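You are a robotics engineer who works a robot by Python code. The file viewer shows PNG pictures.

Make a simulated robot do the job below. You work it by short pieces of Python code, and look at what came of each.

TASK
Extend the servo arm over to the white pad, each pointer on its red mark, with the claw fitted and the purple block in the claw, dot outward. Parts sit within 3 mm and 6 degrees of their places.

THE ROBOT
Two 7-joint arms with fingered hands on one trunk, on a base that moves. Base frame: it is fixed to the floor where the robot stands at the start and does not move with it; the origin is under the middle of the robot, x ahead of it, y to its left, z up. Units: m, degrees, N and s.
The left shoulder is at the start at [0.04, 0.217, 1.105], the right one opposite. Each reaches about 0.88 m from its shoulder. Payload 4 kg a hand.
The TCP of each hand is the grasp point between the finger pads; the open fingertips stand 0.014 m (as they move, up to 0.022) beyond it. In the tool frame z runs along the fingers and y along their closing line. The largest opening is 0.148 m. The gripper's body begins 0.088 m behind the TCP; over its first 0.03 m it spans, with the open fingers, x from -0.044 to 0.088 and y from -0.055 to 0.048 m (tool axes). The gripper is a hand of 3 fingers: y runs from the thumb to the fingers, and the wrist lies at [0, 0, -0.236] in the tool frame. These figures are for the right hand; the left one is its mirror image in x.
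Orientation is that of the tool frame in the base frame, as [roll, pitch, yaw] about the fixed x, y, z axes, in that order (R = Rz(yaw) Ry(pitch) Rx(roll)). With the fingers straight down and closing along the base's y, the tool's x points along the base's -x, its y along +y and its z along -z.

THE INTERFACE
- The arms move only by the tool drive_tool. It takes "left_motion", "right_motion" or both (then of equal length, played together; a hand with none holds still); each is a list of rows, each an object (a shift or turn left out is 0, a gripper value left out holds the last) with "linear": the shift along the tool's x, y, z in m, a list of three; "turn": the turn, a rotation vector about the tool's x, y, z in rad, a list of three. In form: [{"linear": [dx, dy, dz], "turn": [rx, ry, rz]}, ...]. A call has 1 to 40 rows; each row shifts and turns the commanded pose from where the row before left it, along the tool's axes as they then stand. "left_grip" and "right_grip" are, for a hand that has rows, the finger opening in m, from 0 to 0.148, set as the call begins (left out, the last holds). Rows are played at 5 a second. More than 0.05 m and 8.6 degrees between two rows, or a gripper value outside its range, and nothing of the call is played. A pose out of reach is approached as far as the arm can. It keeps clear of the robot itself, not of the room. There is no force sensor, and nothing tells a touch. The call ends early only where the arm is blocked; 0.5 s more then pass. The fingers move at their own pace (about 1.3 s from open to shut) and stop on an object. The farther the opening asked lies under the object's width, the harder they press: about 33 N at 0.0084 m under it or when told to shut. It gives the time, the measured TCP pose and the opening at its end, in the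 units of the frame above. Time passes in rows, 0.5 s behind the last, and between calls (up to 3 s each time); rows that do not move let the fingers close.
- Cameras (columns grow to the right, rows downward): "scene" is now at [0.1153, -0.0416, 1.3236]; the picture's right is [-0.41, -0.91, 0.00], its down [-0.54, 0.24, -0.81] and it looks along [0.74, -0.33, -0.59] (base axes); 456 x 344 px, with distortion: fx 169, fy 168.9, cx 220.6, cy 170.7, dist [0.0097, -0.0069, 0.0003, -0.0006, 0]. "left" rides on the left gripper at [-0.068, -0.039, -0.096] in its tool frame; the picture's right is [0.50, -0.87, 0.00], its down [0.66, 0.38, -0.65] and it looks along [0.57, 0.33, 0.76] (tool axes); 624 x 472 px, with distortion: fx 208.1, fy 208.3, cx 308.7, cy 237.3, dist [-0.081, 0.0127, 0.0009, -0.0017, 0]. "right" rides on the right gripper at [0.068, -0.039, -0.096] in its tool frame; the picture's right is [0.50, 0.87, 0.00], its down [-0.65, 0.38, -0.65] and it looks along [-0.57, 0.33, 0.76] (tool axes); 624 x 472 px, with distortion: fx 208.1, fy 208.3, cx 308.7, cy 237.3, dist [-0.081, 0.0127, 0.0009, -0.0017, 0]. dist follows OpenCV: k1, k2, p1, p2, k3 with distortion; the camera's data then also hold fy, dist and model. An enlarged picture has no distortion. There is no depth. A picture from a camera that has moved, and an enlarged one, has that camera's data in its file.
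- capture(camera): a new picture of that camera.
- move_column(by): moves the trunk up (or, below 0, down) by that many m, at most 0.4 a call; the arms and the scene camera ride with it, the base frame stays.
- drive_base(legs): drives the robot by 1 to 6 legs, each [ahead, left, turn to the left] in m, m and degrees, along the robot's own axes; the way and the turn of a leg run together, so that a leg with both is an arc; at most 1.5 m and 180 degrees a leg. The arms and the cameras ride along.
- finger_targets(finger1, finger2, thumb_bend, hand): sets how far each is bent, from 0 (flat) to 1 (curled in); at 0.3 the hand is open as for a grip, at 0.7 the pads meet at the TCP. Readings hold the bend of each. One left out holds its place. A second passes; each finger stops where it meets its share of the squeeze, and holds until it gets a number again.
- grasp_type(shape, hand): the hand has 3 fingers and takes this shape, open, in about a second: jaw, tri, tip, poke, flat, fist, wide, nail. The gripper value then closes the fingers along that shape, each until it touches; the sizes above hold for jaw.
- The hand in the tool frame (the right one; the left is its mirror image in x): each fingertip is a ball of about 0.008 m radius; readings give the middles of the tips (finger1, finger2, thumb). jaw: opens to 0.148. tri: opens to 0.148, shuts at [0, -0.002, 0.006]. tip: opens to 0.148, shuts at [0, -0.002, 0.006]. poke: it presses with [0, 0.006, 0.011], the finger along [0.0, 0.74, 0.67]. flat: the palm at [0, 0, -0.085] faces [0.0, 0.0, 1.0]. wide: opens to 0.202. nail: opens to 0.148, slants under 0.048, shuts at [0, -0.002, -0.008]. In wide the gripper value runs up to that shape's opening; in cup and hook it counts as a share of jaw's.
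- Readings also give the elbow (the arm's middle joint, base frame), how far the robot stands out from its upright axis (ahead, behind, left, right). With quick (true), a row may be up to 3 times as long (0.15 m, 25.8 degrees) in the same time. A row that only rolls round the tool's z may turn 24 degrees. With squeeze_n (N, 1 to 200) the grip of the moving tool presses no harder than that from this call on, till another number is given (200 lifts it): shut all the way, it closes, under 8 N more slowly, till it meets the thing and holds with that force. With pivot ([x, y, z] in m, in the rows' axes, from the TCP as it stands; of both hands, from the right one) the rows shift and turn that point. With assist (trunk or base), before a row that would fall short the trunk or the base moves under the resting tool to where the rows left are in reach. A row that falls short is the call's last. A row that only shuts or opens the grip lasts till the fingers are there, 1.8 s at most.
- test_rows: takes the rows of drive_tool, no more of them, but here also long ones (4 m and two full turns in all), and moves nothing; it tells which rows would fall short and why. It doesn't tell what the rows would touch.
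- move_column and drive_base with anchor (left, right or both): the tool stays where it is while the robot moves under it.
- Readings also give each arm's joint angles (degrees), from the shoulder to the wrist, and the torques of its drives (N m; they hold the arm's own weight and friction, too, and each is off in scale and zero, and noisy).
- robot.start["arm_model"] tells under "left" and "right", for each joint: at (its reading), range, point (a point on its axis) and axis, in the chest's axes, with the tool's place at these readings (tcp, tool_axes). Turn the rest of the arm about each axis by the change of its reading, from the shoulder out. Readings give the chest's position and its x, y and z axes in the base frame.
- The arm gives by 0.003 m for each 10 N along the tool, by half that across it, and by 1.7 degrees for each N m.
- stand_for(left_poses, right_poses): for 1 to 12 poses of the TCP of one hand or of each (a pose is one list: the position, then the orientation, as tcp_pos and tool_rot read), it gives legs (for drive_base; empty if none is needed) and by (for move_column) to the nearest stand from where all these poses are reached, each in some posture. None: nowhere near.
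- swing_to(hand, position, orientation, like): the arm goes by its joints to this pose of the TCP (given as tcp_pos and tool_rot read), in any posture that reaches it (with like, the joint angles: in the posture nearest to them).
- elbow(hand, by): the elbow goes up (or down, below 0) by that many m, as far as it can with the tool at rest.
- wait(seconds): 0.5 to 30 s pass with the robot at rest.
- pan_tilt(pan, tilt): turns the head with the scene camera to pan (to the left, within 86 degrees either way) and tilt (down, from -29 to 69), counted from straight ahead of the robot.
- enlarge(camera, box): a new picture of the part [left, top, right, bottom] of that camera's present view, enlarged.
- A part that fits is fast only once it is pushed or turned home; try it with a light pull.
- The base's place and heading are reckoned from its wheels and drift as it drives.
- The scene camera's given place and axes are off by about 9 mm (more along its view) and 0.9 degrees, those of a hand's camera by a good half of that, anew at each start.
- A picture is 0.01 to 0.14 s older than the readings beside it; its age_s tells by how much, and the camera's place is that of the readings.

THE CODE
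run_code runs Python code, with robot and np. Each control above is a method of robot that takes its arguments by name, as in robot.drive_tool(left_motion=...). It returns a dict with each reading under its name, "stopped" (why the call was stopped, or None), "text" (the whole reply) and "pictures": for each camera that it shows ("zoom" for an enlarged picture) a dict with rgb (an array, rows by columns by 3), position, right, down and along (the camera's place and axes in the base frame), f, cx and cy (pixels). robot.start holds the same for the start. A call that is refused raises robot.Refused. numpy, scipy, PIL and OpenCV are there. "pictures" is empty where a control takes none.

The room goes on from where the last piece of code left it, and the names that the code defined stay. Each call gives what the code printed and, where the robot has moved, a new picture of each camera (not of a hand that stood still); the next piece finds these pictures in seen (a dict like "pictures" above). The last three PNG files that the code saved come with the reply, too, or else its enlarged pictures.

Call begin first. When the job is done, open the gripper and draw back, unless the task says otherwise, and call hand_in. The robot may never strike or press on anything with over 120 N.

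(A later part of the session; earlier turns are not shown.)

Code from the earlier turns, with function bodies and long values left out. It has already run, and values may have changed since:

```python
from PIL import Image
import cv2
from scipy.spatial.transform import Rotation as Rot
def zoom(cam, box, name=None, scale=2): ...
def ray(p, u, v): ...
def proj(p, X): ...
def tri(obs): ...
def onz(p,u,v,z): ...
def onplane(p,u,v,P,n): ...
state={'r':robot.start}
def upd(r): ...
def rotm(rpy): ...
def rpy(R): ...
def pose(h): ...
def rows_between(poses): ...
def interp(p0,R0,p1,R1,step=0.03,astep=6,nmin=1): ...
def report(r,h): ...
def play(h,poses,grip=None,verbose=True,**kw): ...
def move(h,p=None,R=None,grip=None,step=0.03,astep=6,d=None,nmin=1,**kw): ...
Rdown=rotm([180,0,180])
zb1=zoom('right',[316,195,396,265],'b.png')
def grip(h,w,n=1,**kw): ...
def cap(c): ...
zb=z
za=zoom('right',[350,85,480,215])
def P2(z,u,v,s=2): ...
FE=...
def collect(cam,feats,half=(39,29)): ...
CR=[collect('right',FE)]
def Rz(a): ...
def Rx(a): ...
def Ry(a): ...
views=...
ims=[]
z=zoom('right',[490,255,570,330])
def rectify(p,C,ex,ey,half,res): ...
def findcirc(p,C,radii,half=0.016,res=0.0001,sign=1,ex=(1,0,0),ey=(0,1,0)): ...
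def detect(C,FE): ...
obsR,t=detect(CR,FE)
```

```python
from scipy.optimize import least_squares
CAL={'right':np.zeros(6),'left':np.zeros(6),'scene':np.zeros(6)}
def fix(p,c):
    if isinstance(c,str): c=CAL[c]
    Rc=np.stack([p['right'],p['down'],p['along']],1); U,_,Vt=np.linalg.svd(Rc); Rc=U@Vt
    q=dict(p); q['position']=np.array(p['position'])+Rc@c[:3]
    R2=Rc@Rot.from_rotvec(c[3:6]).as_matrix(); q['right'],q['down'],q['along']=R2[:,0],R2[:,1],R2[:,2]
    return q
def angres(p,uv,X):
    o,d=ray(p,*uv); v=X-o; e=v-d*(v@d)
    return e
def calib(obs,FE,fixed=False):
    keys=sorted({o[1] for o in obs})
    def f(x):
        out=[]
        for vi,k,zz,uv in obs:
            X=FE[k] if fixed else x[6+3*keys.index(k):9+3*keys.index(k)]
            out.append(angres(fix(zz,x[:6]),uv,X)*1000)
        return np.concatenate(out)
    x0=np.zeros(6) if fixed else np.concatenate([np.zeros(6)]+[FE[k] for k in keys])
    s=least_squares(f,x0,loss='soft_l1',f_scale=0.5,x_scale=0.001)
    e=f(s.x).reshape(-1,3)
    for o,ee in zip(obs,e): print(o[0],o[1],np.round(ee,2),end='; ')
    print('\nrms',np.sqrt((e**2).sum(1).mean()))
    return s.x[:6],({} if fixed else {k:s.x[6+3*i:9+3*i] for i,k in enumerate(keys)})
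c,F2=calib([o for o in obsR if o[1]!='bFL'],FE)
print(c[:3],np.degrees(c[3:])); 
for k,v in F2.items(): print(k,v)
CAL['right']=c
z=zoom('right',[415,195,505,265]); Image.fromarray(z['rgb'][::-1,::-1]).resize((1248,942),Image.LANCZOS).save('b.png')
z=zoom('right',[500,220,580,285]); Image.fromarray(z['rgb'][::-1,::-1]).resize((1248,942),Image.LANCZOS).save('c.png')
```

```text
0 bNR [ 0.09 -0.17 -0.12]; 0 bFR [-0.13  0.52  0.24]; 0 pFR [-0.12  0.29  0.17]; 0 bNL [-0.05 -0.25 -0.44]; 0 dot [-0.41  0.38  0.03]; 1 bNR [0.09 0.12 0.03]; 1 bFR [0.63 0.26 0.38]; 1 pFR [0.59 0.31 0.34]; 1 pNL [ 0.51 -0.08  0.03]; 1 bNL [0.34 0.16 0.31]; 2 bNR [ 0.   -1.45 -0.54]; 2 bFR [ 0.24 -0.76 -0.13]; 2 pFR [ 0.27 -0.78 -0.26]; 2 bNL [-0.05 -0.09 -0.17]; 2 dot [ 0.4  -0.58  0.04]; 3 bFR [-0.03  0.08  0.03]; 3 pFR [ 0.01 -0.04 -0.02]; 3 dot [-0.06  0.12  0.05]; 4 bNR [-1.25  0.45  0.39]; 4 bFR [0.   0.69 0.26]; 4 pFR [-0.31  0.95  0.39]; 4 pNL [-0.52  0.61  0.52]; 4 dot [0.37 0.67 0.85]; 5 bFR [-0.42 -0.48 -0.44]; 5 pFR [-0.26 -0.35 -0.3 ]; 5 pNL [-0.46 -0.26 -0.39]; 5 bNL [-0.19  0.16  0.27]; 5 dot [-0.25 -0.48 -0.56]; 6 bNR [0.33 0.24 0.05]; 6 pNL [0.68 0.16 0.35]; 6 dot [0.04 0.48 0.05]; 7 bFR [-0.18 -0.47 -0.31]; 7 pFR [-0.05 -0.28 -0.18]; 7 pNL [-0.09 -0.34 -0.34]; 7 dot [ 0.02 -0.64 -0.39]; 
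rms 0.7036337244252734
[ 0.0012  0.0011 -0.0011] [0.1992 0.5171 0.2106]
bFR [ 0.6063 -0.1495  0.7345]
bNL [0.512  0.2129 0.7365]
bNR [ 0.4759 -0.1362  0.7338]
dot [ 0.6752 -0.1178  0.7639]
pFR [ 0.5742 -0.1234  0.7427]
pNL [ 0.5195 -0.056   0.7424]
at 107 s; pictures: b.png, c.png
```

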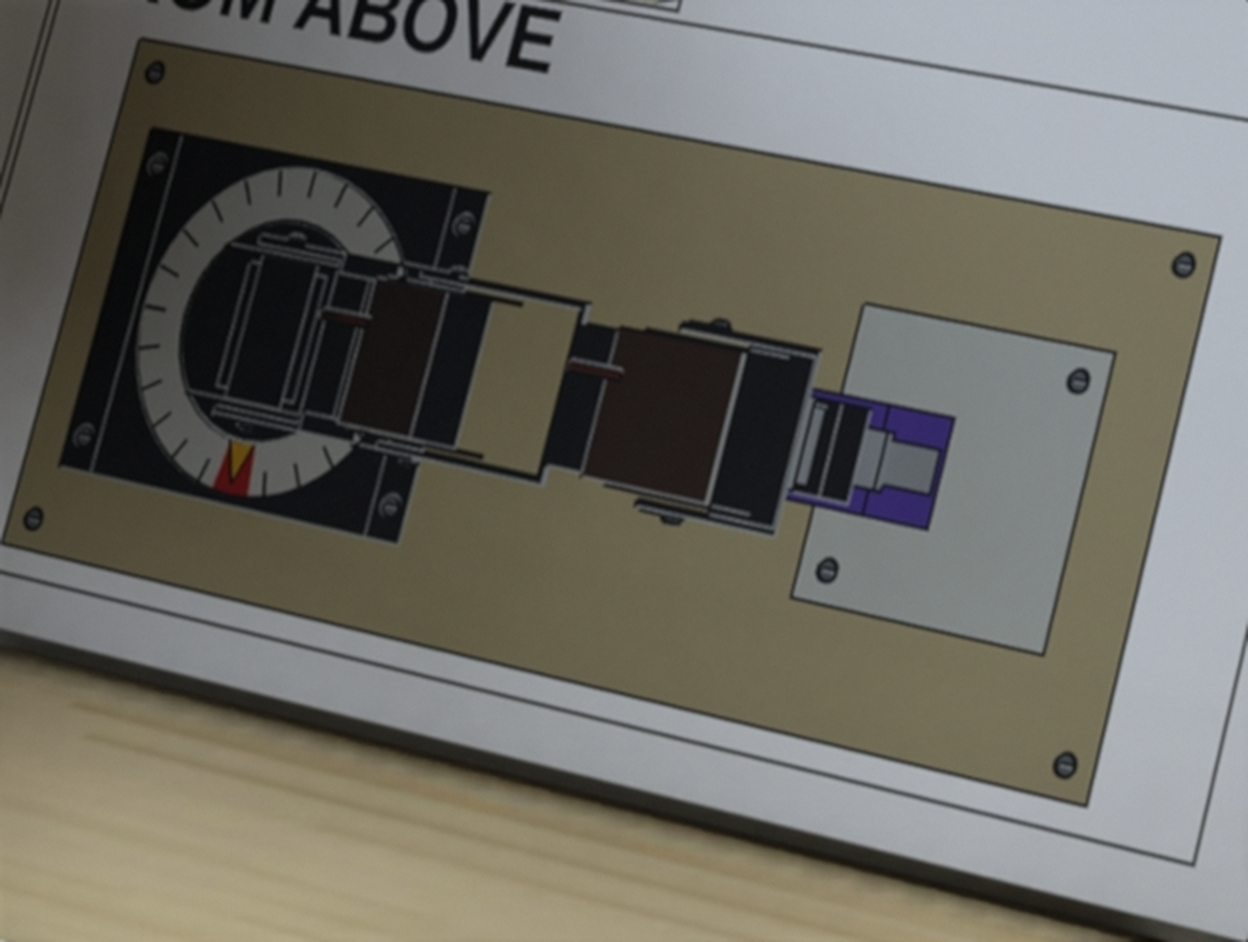

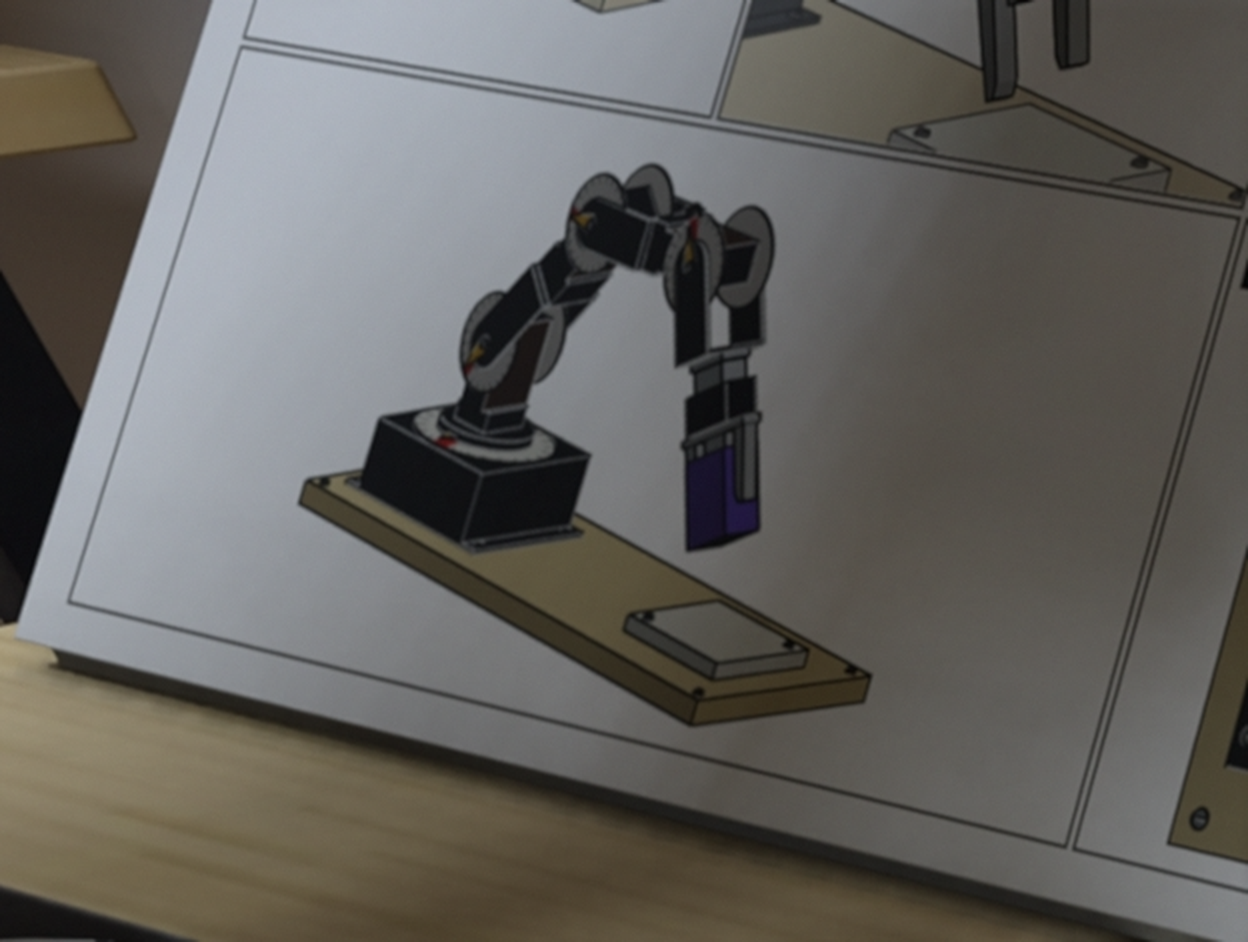

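```python
def perturb(p,tcp,w):
    dR=Rot.from_rotvec(w[3:6]).as_matrix(); q=dict(p)
    q['position']=tcp+dR@(np.array(p['position'])-tcp)+w[:3]
    for k in('right','down','along'): q[k]=dR@p[k]
    return q
def calib2(sets,FE,sp=0.0005,sr=np.radians(0.1),same=[('bNL','bNR'),('bFR','bNR'),('bFL','bNR'),('pFR','pNL')],verbose=True):
    # sets: list of (camname, collection, obs)
    keys=sorted({o[1] for s in sets for o in s[2]}); cams=sorted({s[0] for s in sets})
    vs=[(si,vi) for si,s in enumerate(sets) for vi in sorted({o[0] for o in s[2]})]
    n0=6*len(cams); n1=n0+3*len(keys)
    pre=[]
    for si,(cn,C,obs) in enumerate(sets):
        for vi,k,zz,uv in obs:
            Rc=np.stack([zz['right'],zz['down'],zz['along']],1); U,_,Vt=np.linalg.svd(Rc); Rc=U@Vt
            d=np.array([(uv[0]-zz['cx'])/zz['f'],(uv[1]-zz['cy'])/zz['f'],1]); d/=np.linalg.norm(d)
            pre.append((cams.index(cn),vs.index((si,vi)),keys.index(k),Rc,np.array(zz['position']),d,C[vi]['pose'][0] if 'pose' in C[vi] else np.array(zz['position'])))
    ci,vi_,ki,RC,PC,D,T=[np.array(a) for a in zip(*pre)]
    def res(x):
        c=x[:n0].reshape(-1,6)[ci];X=x[n0:n1].reshape(-1,3)[ki];w=x[n1:].reshape(-1,6)[vi_]
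        o=PC+np.einsum('nij,nj->ni',RC,c[:,:3]); d=np.einsum('nij,nj->ni',RC,Rot.from_rotvec(c[:,3:]).apply(D))
        dR=Rot.from_rotvec(w[:,3:]); o=T+dR.apply(o-T)+w[:,:3]; d=dR.apply(d)
        v=X-o; return v-d*(v*d).sum(1)[:,None]
    sig=np.array([0.0004 if keys[k] in('bNL','bFL') else 0.00015 for k in ki])
    def f(x):
        F=x[n0:n1].reshape(-1,3); w=x[n1:].reshape(-1,6)
        ex=[(F[keys.index(a),2]-F[keys.index(b),2])/0.0003 for a,b in same if a in keys and b in keys]
        c=x[:n0].reshape(-1,6)
        return np.concatenate([(res(x)/sig[:,None]).ravel(),(w[:,:3]/sp).ravel(),(w[:,3:]/sr).ravel(),ex,(c[:,:3]/0.006).ravel(),(c[:,3:]/0.012).ravel()])
    x0=np.concatenate([np.zeros(n0)]+[FE[k] for k in keys]+[np.zeros(6*len(vs))])
    s=least_squares(f,x0,x_scale=0.001)
    cov=np.linalg.inv(s.jac.T@s.jac); sd=np.sqrt(np.diag(cov))
    e=res(s.x); 
    if verbose:
        print('rms mm',1000*np.sqrt((e**2).sum(1).mean()))
        for i,cn in enumerate(cams): print(cn,s.x[6*i:6*i+3]*1000,np.degrees(s.x[6*i+3:6*i+6]),'sd',sd[6*i:6*i+3]*1000,np.degrees(sd[6*i+3:6*i+6]))
        w=s.x[n1:].reshape(-1,6); print(np.round(np.hstack([w[:,:3]*1000,np.degrees(w[:,3:])]),2))
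    return {cn:s.x[6*i:6*i+6] for i,cn in enumerate(cams)},{k:s.x[n0+3*i:n0+3*i+3] for i,k in enumerate(keys)}
cc,F2=calib2([('right',CR,obsR)],FE)
for k,v in F2.items(): print(k,v)
CAL.update(cc); FE.update(F2)
CAMT={'right':np.array([0.068,-0.039,-0.096]),'left':np.array([-0.068,-0.039,-0.096])}
def toolR(h,zdir,camdir):
    # tool z along zdir; the camera's side of the hand toward camdir
    z=np.array(zdir,float);z/=np.linalg.norm(z); a=np.array(camdir,float);a-=z*(a@z);a/=np.linalg.norm(a)
    at=np.array([0.866 if h=='right' else -0.866,-0.5,0]); at/=np.linalg.norm(at); zt=np.array([0,0,1.])
    return np.stack([a,np.cross(z,a),z],1)@np.stack([at,np.cross(zt,at),zt],1).T
def look(h,campos,target,camdir,off=13):
    d=np.array(target,float)-campos; d/=np.linalg.norm(d); a=np.array(camdir,float);a-=d*(a@d);a/=np.linalg.norm(a)
    o=np.radians(off); R=toolR(h,d*np.cos(o)+a*np.sin(o),a*np.cos(o)-d*np.sin(o))
    return np.array(campos,float)-R@CAMT[h],R
def test(h,poses,n=400):
    t=robot.test_rows(**{h+'_motion':rows_between([pose(h)]+list(poses))}); print(t['text'].split('\n')[0][:n]); return t
for cd in [(0,0,1),(0,0,-1),(-1,0.6,0),(1,-0.6,0)]:
    pr=look('right',np.array([0.45,-0.06,0.95]),[0.57,0.145,0.93],cd); print(cd,pr[0]); test('right',[pr])
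print(state['r']['right_joint angles'])
```

```text
rms mm 0.06489328325085249
right [ 3.0715  1.858  -1.3226] [0.3961 0.1466 0.0603] sd [0.492  0.8072 0.5872] [0.0938 0.1219 0.1147]
[[ 0.01  0.58  0.04  0.04 -0.04  0.02]
 [ 0.35  0.19  0.47  0.02 -0.04 -0.02]
 [ 0.19 -0.72 -0.55 -0.03 -0.01  0.02]
 [ 0.18  0.02 -0.32 -0.01 -0.01 -0.02]
 [-0.41  0.71  0.7   0.04 -0.01  0.  ]
 [-0.27 -0.24 -0.58 -0.01  0.08 -0.01]
 [ 0.43  0.39  0.12  0.04 -0.01  0.01]
 [-0.48 -0.93  0.11 -0.05  0.03 -0.01]]
bFL [0.6433 0.1992 0.7337]
bFR [ 0.6066 -0.1495  0.7337]
bNL [0.5127 0.214  0.7337]
bNR [ 0.476  -0.1357  0.7337]
dot [ 0.6758 -0.1177  0.7632]
pFR [ 0.5744 -0.1231  0.7417]
pNL [ 0.5195 -0.0553  0.7417]
(0, 0, 1) [0.5034 0.0318 0.8861]
every row is in reach
(0, 0, -1) [0.5085 0.0395 0.9953]
every row is in reach
(-1, 0.6, 0) [0.5532 0.0079 0.9404]
every row is in reach
(1, -0.6, 0) [0.4587 0.0633 0.9409]
right hand would fall short: row 1 (row 1: joint 5, 7 at its end (1 is at the shoulder); short by 0.229 m and 95.0 degrees; another posture of the arm reaches the last pose; with assist the robot looks for a place from which the rows are in reach)
[73.2, 40.9, -71.2, 107.2, -156.9, 107.8, 137.2]
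at 107 s; pictures: scene
```

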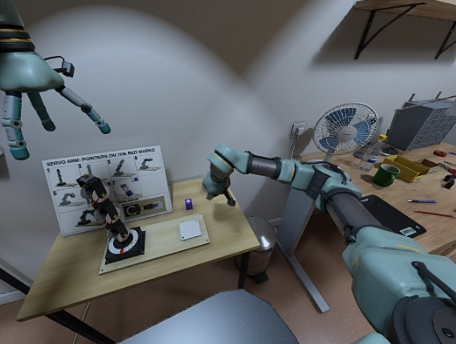

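```python
eb=FE['bNR']-FE['bNL']+FE['bFR']-FE['bFL']; eb[2]=0; eb/=np.linalg.norm(eb); up=np.array([0,0,1.]); nb=np.cross(up,eb)
print(eb,nb)
def P6(p,R): return [float(x) for x in p]+[float(x) for x in rpy(R)]
u3=eb*np.sin(np.radians(150))+up*np.cos(np.radians(150)); v3=eb*np.cos(np.radians(150))-up*np.sin(np.radians(150))
keys={'clawpick':(np.array([0.735,-0.24,0.735]),toolR('right',-up,[1,0,0])),
 'clawpick2':(np.array([0.735,-0.24,0.735]),toolR('right',-up,[-0.5,-0.866,0])),
 'clawins':(np.array([0.555,-0.04,0.85]),toolR('right',nb,-u3)),
 'top':(np.array([0.57,0.145,1.04]),toolR('right',-up,-nb)),
 'horiz':(np.array([0.555,-0.04,0.90]),toolR('right',-eb,-nb)),
 'blockins':(np.array([0.55,-0.06,0.80]),toolR('right',v3,-u3))}
for k,(p,R) in keys.items():
    r=robot.stand_for(right_poses=[P6(p,R)]); print(k,r['text'][:200])
r=robot.stand_for(right_poses=[P6(p,R) for p,R in keys.values()],left_poses=[P6([0.56,0.0,0.91],toolR('left',-up,nb))]); print(r['text'])
```

```text
[-0.1046 -0.9945  0.    ] [ 0.9945 -0.1046  0.    ]
clawpick legs: [[0.15, 0.0, 0.0], [0.0, 0.0, 15.0]]
by: 0.0
clawpick2 legs: [[0.15, 0.0, 0.0], [0.0, 0.0, 15.0]]
by: 0.0
clawins legs: []
by: 0.0
top legs: [[0.15, 0.075, 0.0]]
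by: 0.0
horiz legs: []
by: -0.1
blockins legs: []
by: -0.1
legs: [[0.15, 0.15, 0.0]]
by: 0.0
at 107 s; pictures: scene
```

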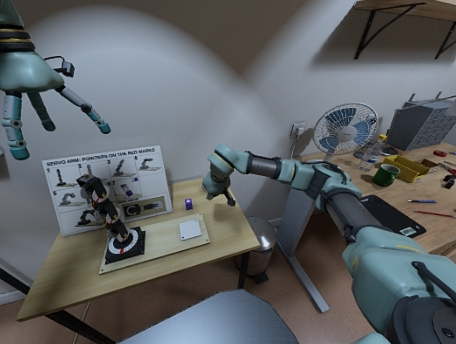

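```python
r=move('right',[0.56,-0.17,0.94])
pr=look('right',np.array([0.44,-0.04,0.95]),[0.57,0.145,0.93],(-1,0.6,0))
r=move('right',*pr)
upd(robot.wait(seconds=0.5))
def zat(cam,X,half=39,name=None,scale=2,p=None):
    if p is None: p=cap(cam)
    H,W=p['rgb'].shape[:2]
    u,v=proj(fix(p,cam),X)[0]; hx=half; hy=half*0.755
    u0=np.clip(u-hx,0,W-2*hx); v0=np.clip(v-hy,0,H-2*hy)
    z=zoom(cam,[u0,v0,u0+2*hx,v0+2*hy],name,scale); z=fix(z,cam); return z
VA=[{}]
for i,(zz,nm) in enumerate([(0.80,'a.png'),(0.92,'b.png'),(1.02,'c.png')]):
    VA[0][i]=zat('right',[0.56,0.135,zz],75,nm)
```

```text
right t 108.1 stopped None pos [0.5603, -0.1696, 0.9412] rot [170.8, 23.3, 157.8] w 0.0
right t 111.8 stopped None pos [0.547, 0.0198, 0.9402] rot [95.7, -30.9, 155.2] w 0.0
at 112 s; pictures: scene, right, a.png, b.png, c.png
```

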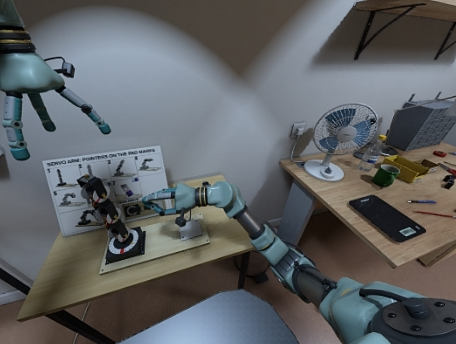

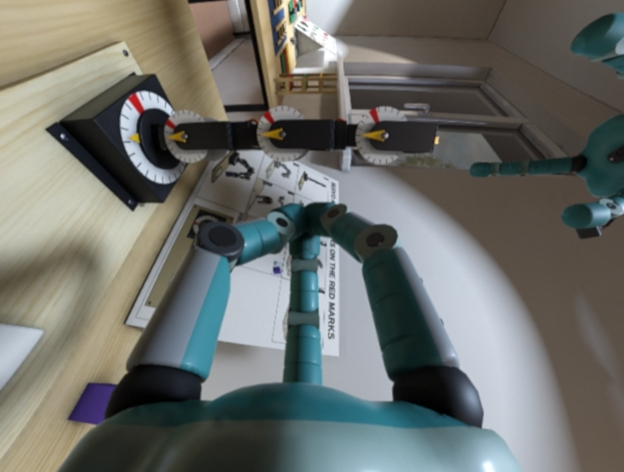

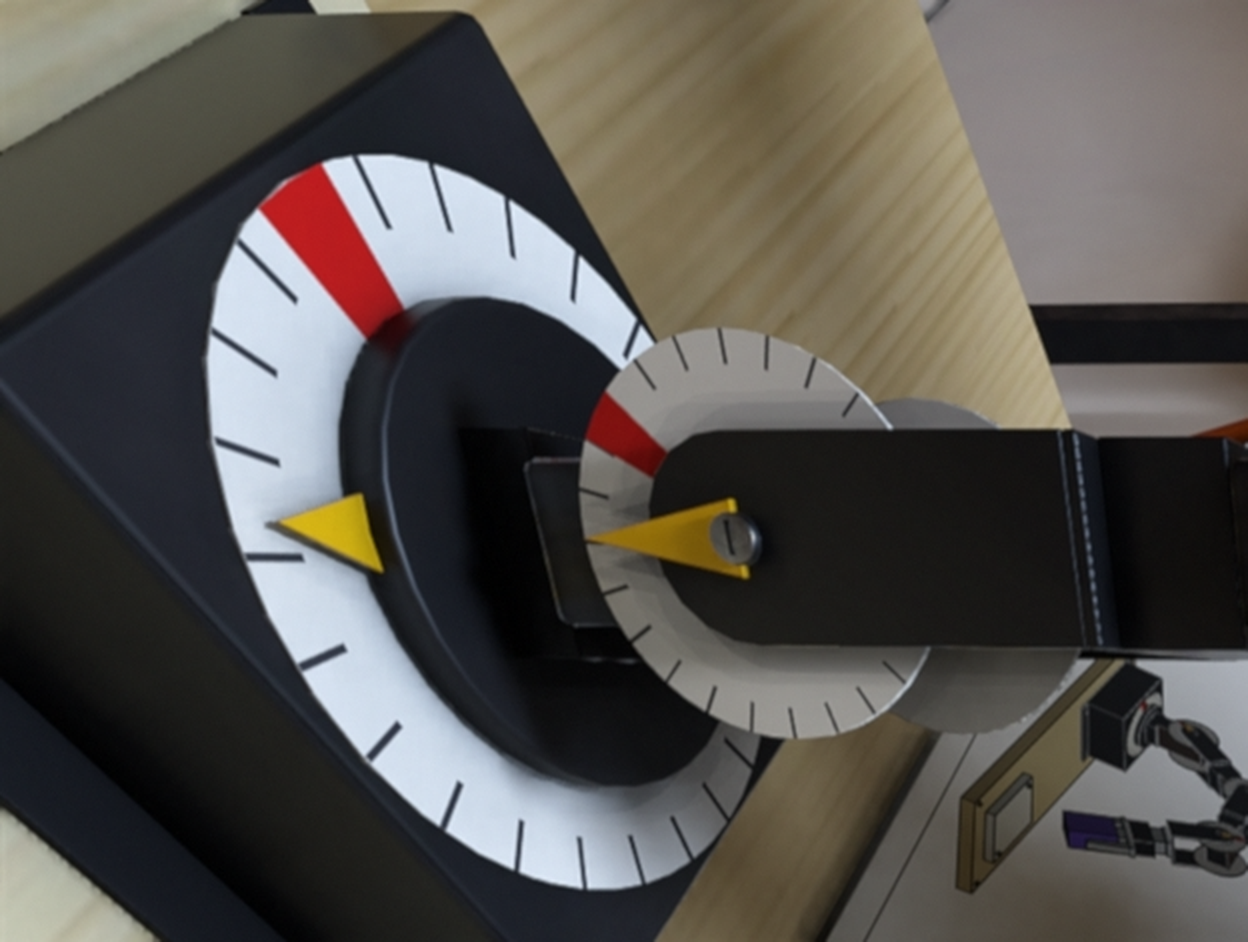

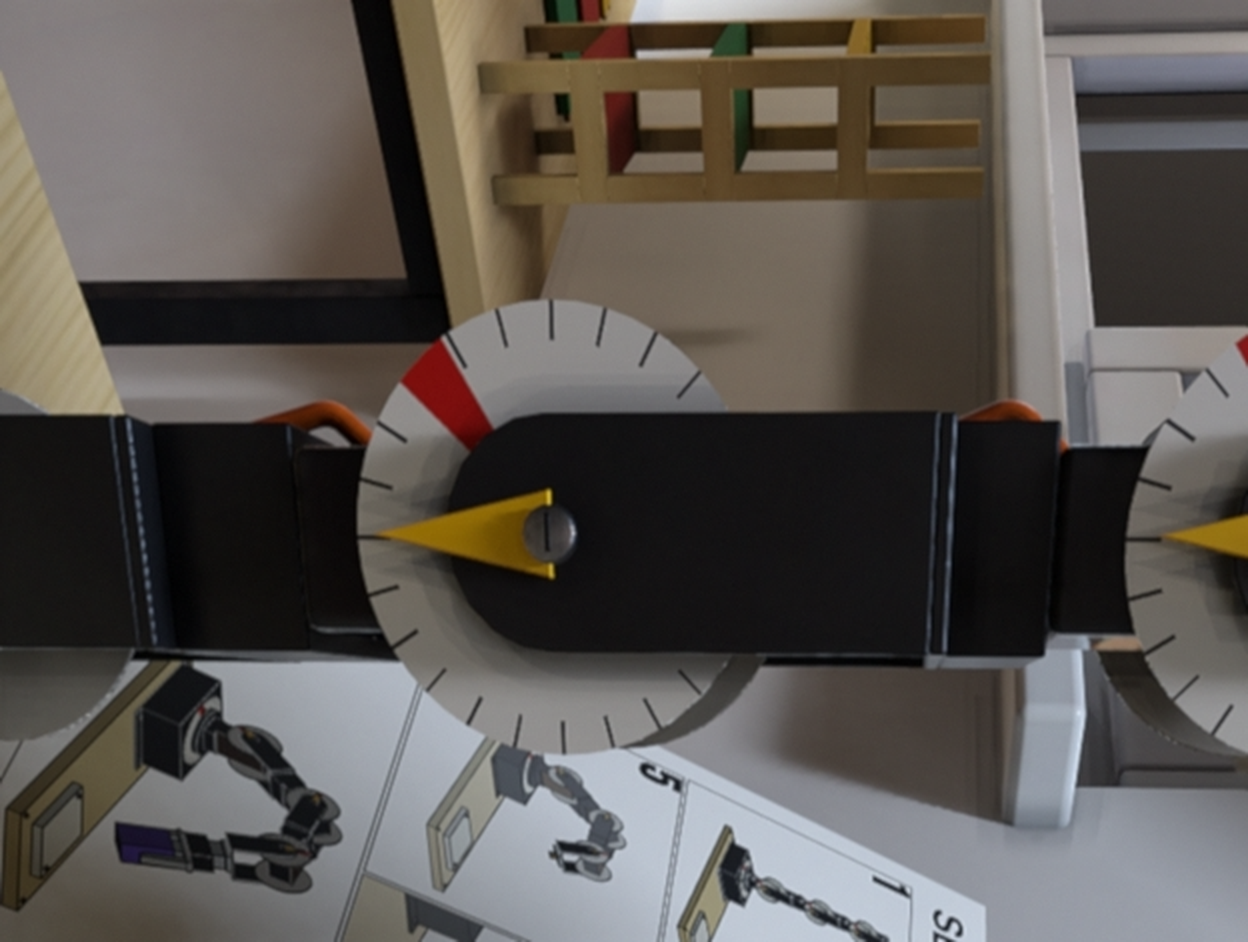

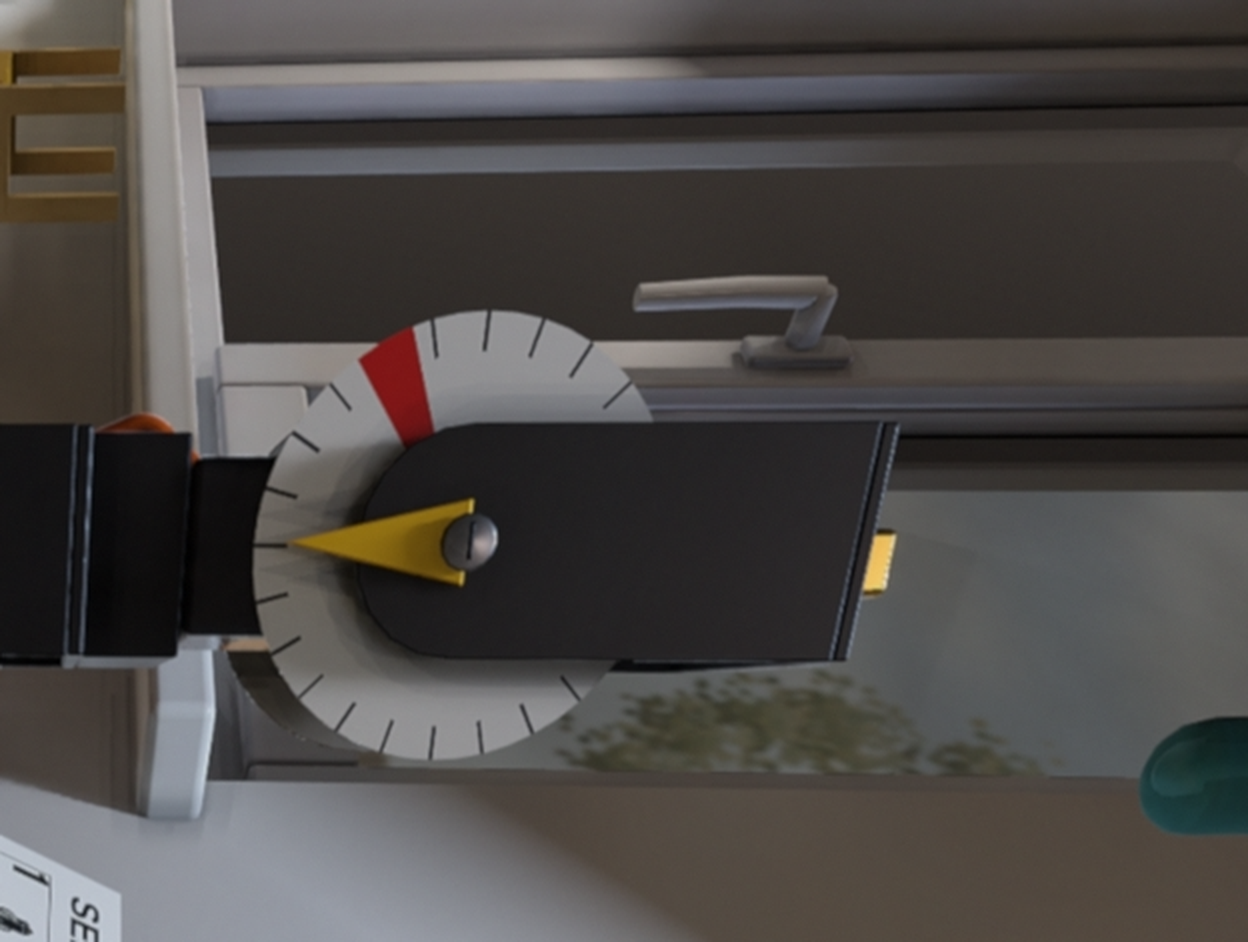

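```python
pr=look('right',np.array([0.39,0.02,1.07]),[0.57,0.145,0.93],(-0.5,0.85,0)); print(pr[0]); test('right',[pr])
r=move('right',*pr)
upd(robot.wait(seconds=0.5))
VA.append({})
for i,(zz,nm) in enumerate([(0.80,'a.png'),(0.92,'b.png'),(1.02,'c.png')]):
    VA[1][i]=zat('right',[0.56,0.135,zz],65,nm)
```

```text
[0.4971 0.0277 1.0081]
every row is in reach
right t 116.3 stopped None pos [0.4946, 0.0266, 1.0088] rot [128.0, -33.7, 116.5] w 0.0
at 117 s; pictures: scene, right, a.png, b.png, c.png
```

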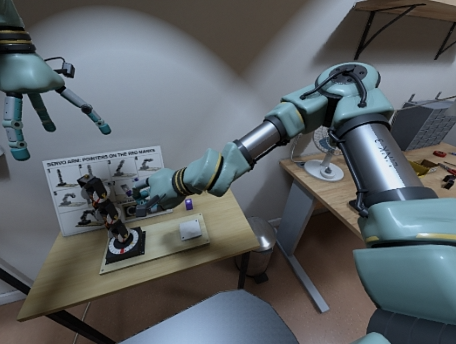

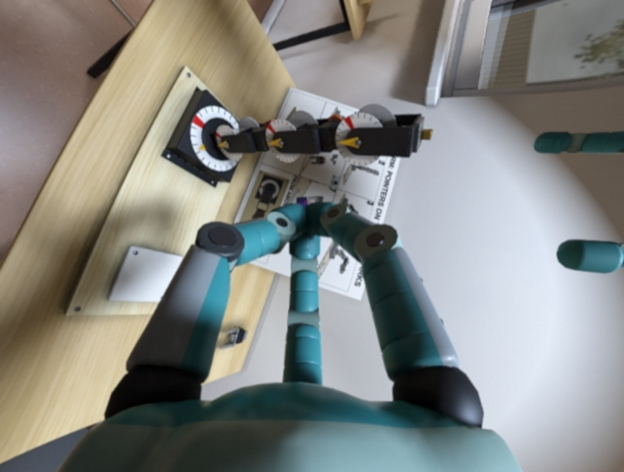

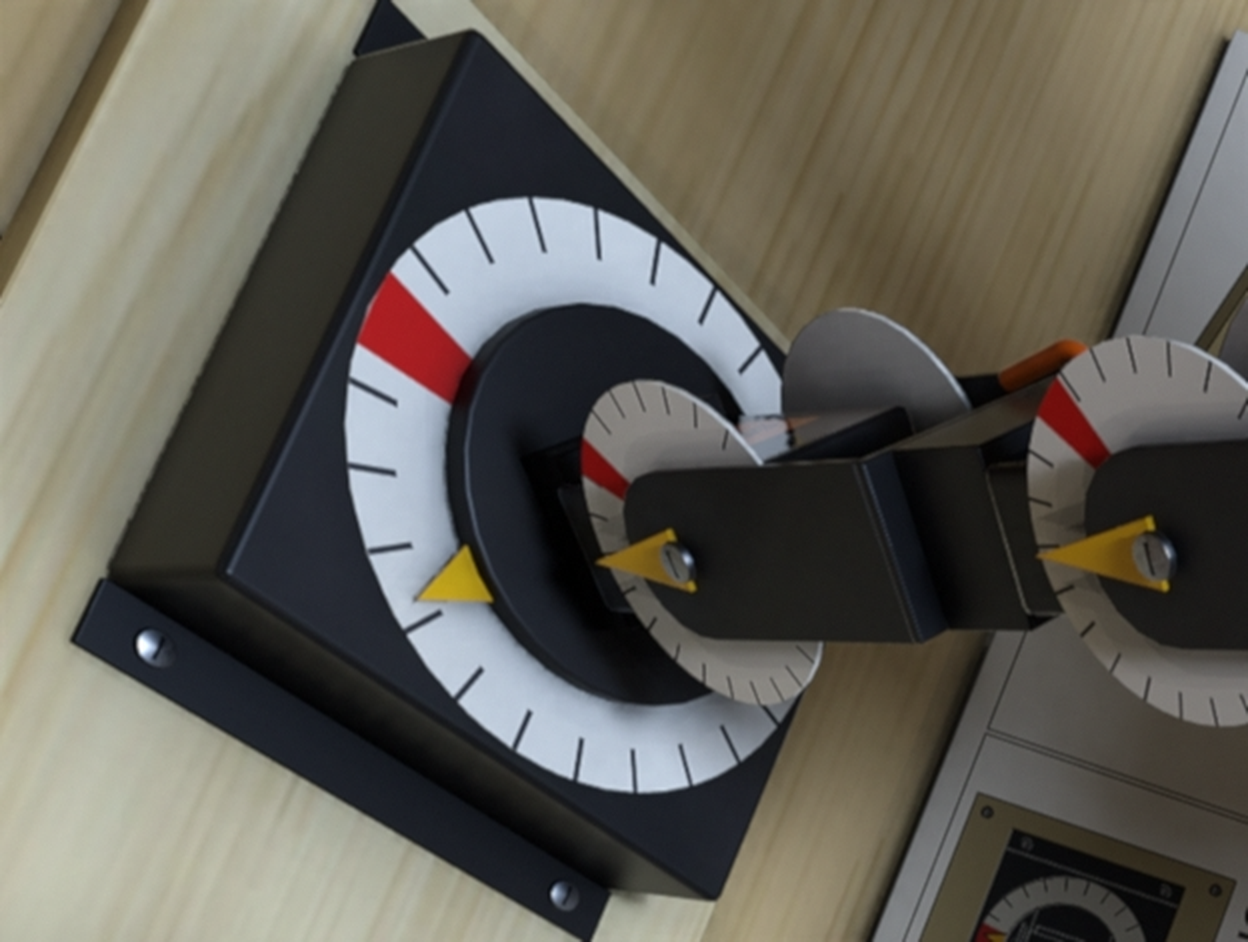

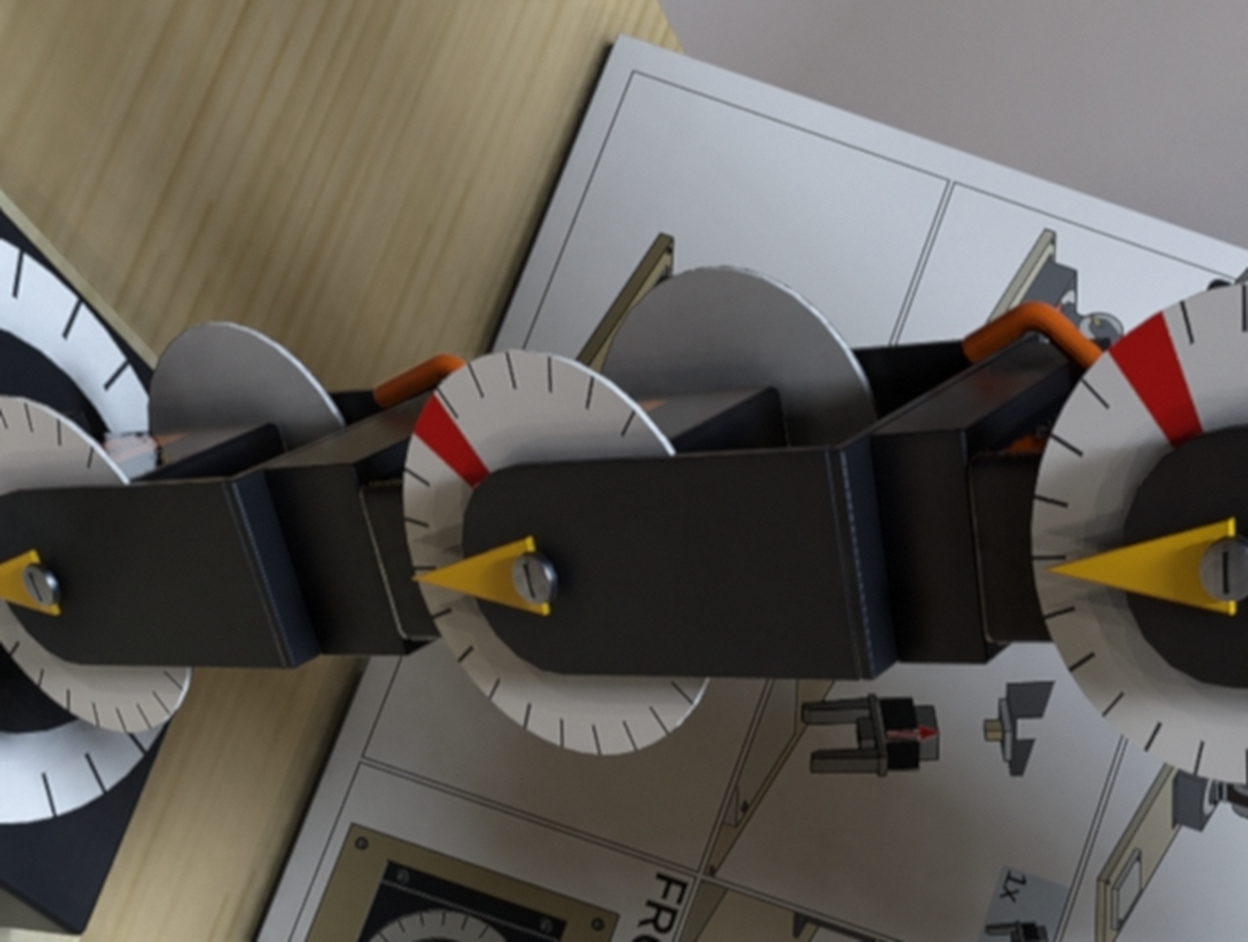

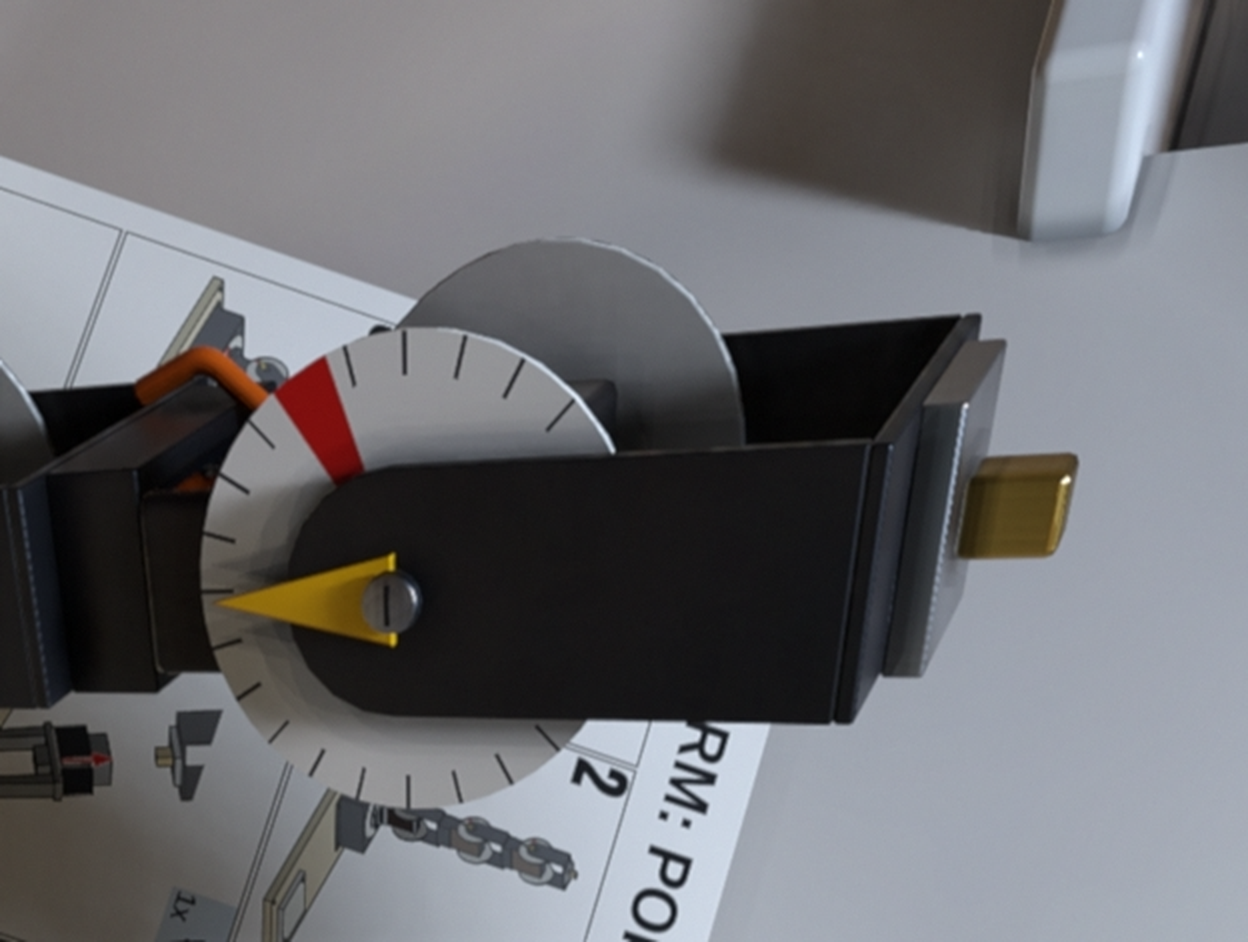

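```python
A,B=VA
pts={
'scr1':[(A[0],731,538),(B[0],674,562)],
'scr2':[(A[1],547,533),(B[1],531,577)],
'scr3':[(A[2],470,541),(B[2],386,602)],
'tip0':[(A[0],277,524),(B[0],419,600)],
'tip1':[(A[0],588,539),(B[0],598,563)],
'tip2':[(A[1],379,535),(B[1],414,578)],
'tip3':[(A[2],290,544),(B[2],216,603)],
'r0a':[(A[0],322,162),(B[0],391,272)],'r0b':[(A[0],260,207),(B[0],357,343)],
'r1a':[(A[0],607,390),(B[0],584,438)],'r1b':[(A[0],586,440),(B[0],583,477)],
'r2a':[(A[1],442,338),(B[1],435,394)],'r2b':[(A[1],401,381),(B[1],413,434)],
'r3a':[(A[2],412,327),(B[2],326,356)],'r3b':[(A[2],359,360),(B[2],273,393)],
'top_a':[(A[2],897,423),(B[2],889,444)],'top_b':[(A[2],848,660),(B[2],853,722)],
'l2_a':[(A[1],953,413),(B[1],845,448)],'l2_b':[(A[1],943,654),(B[1],874,679)],
'boxNR':[(A[0],0,378),(B[0],228,574)],'boxNL':[(A[0],470,14),(B[0],472,31)],
}
T={}
for k,o in pts.items():
    X,e=tri([P2(*a) for a in o]); T[k]=X; print(k,X,e)
# base dial centre from the tick ends
zd=(T['r0a'][2]+T['r0b'][2])/2
def circfit(P):
    P=np.array(P);M=np.c_[2*P,np.ones(len(P))];s=np.linalg.lstsq(M,(P**2).sum(1),rcond=None)[0];return s[:2],np.sqrt(s[2]+s[0]**2+s[1]**2)
tk=[(739+17,349),(716,289),(659,241),(597,209),(531,197),(467,209),(414,248),(349,382),(349,465),(369,551),(407,631),(456,698),(514,750),(577,780),(635,792),(690,786),(738,761)]
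Pk=[onz(*P2(B[0],u,v),zd)[:2] for u,v in tk[1:]]; print(circfit(Pk))
tk=[(357,156),(431,162),(508,200),(578,255),(238,240),(212,330),(216,440),(247,557),(301,666),(369,759),(444,827),(518,870),(585,888),(641,884),(691,858)]
Pk=[onz(*P2(A[0],u,v),zd)[:2] for u,v in tk]; print(circfit(Pk))
```

```text
scr1 [0.5546 0.1212 0.8174] [0.0001, 0.0001]
scr2 [0.5545 0.1213 0.9124] [0.0001, 0.0001]
scr3 [0.5538 0.1208 1.0026] [0.0001, 0.0001]
tip0 [0.5445 0.1089 0.7715] [0.0004, 0.0004]
tip1 [0.5552 0.1216 0.7976] [0.0002, 0.0002]
tip2 [0.555  0.1216 0.8925] [0.0, 0.0]
tip3 [0.5551 0.1218 0.9823] [0.0, 0.0]
r0a [0.5267 0.1525 0.7705] [0.0003, 0.0003]
r0b [0.5253 0.1396 0.7707] [0.0002, 0.0002]
r1a [0.5446 0.1357 0.8018] [0.0003, 0.0003]
r1b [0.5489 0.1322 0.7974] [0.0002, 0.0002]
r2a [0.5423 0.138  0.9002] [0.0002, 0.0002]
r2b [0.5454 0.135  0.8952] [0.0002, 0.0002]
r3a [0.5407 0.1396 0.9945] [0.0002, 0.0002]
r3b [0.5429 0.1374 0.9887] [0.0, 0.0]
top_a [0.5462 0.1305 1.0483] [0.0, 0.0]
top_b [0.5647 0.1145 1.0487] [0.0, 0.0]
l2_a [0.547  0.1313 0.9583] [0.0002, 0.0002]
l2_b [0.5651 0.1147 0.9584] [0.0001, 0.0001]
boxNR [0.5199 0.0981 0.769 ] [0.0005, 0.0005]
boxNL [0.5284 0.1946 0.7684] [0.0001, 0.0001]
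(array([0.5725, 0.1414]), np.float64(0.04684054355642437))
(array([0.5717, 0.1409]), np.float64(0.046664718672454884))
at 117 s; pictures: none, as the robot has not moved
```

```python
M={'C':np.array([0.5721,0.1412,0.8174]),'L':[0.095,0.090,0.046],'hw':0.0247,'hd':0.0122,'eb':eb.copy(),'nb':nb.copy()}
def frames(q,M=M):
    # returns for links 1..3: origin, u (along), v (the way it bends), n (axis, away from the robot)
    e=Rz(q[0])@M['eb']; n=Rz(q[0])@M['nb']; o=M['C'].copy(); a=0; out=[]
    for i in range(3):
        a+=np.radians(q[i+1]); u=up*np.cos(a)+e*np.sin(a); v=e*np.cos(a)-up*np.sin(a)
        out.append((o.copy(),u,v,n)); o=o+u*M['L'][i]
    return out
def boxl(o,ax,lo,hi):
    L=[]
    c=lambda i,j,k:o+ax[0]*(lo[0],hi[0])[i]+ax[1]*(lo[1],hi[1])[j]+ax[2]*(lo[2],hi[2])[k]
    for a in(0,1):
        for b in(0,1): L+=[np.array([c(0,a,b),c(1,a,b)]),np.array([c(a,0,b),c(a,1,b)]),np.array([c(a,b,0),c(a,b,1)])]
    return L
def circ(o,a,b,R,n=48):
    t=np.linspace(0,2*np.pi,n+1); return o+R*(np.cos(t)[:,None]*a+np.sin(t)[:,None]*b)
M.update(dial_r=0.0235,dial_n=0.0218,scr_n=0.0268,pl=(0.046,0.049,0.012,0.012),peg=(0.049,0.057,0.004))
def wire(q,M=M):
    L=[circ(np.array([M['C'][0],M['C'][1],0.7705]),eb,nb,0.0468)]
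    F=frames(q,M)
    for o,u,v,n in F:
        L+=boxl(o,(u,v,n),(0,-M['hd'],-M['hw']),(0.046,M['hd'],M['hw']))
        for s in(-1,1):
            L.append(circ(o+s*n*M['dial_n'],u,v,M['dial_r'])); 
        L.append(circ(o-n*M['scr_n'],u,v,0.003,16)); L.append(np.array([o-n*0.0257,o-n*0.0257-u*0.020]))
    o,u,v,n=F[2]
    a,b,c,d=M['pl']; L+=boxl(o,(u,v,n),(a,-c,-d),(b,c,d)); a,b,c=M['peg']; L+=boxl(o,(u,v,n),(a,-c,-c),(b,c,c))
    return L
def overlay(p,L,name=None,s=2,col=(0,255,0),gain=1.0,base=None):
    im=np.ascontiguousarray(np.array(Image.fromarray(p['rgb']).resize((p['rgb'].shape[1]*s,p['rgb'].shape[0]*s),Image.LANCZOS))) if base is None else base
    if gain!=1: im=(255*(im/255.)**(1/gain)).astype(np.uint8)
    for l in L:
        if ((l-p['position'])@p['along']).min()<0.01: continue
        uv=(proj(p,l)+0.5)*s-0.5
        if np.abs(uv).max()>1e4: continue
        cv2.polylines(im,[np.round(uv*16).astype(np.int32)],False,col,1,cv2.LINE_AA,4)
    if name: Image.fromarray(im).save(name)
    return im
q=[55,0,0,0]
overlay(B[2],wire(q),'a.png');overlay(A[0],wire(q),'b.png')
def redangle(p,o,a,b,r0,r1):
    th=np.arange(-180,180,0.1); rr=np.linspace(r0,r1,8)
    X=o+rr[:,None,None]*(np.cos(np.radians(th))[None,:,None]*a+np.sin(np.radians(th))[None,:,None]*b)
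    uv=proj(p,X.reshape(-1,3)).reshape(len(rr),len(th),2).astype(np.float32)
    im=cv2.remap(p['rgb'],uv[...,0],uv[...,1],cv2.INTER_LINEAR).astype(float).mean(0)
    red=(im[:,0]-im[:,1])/(im[:,0]+1)>0.4
    return (th[red].min(),th[red].max(),th[red].mean()) if red.any() else None
F=frames(q)
for V in (A,B):
    print('base',redangle(V[0],np.array([M['C'][0],M['C'][1],0.7705]),-nb,eb,0.038,0.044))
    for i in range(3):
        o,u,v,n=F[i]; print(i+1,redangle(V[i],o-n*M['dial_n'],-u,-v,0.016,0.021))
```

```text
base (np.float64(-7.2000000000098225), np.float64(8.199999999989302), np.float64(0.49999999998973993))
1 (np.float64(30.799999999988017), np.float64(46.59999999998712), np.float64(38.69999999998757))
2 (np.float64(43.09999999998732), np.float64(58.69999999998643), np.float64(50.89999999998687))
3 (np.float64(55.299999999986625), np.float64(70.69999999998575), np.float64(62.99999999998619))
base (np.float64(-7.900000000009783), np.float64(7.599999999989336), np.float64(-0.15000000001022293))
1 (np.float64(30.999999999988006), np.float64(46.8999999999871), np.float64(38.949999999987554))
2 (np.float64(42.999999999987324), np.float64(58.69999999998643), np.float64(50.84999999998687))
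3 (np.float64(54.99999999998664), np.float64(70.49999999998576), np.float64(62.749999999986194))
at 117 s; pictures: a.png, b.png
```

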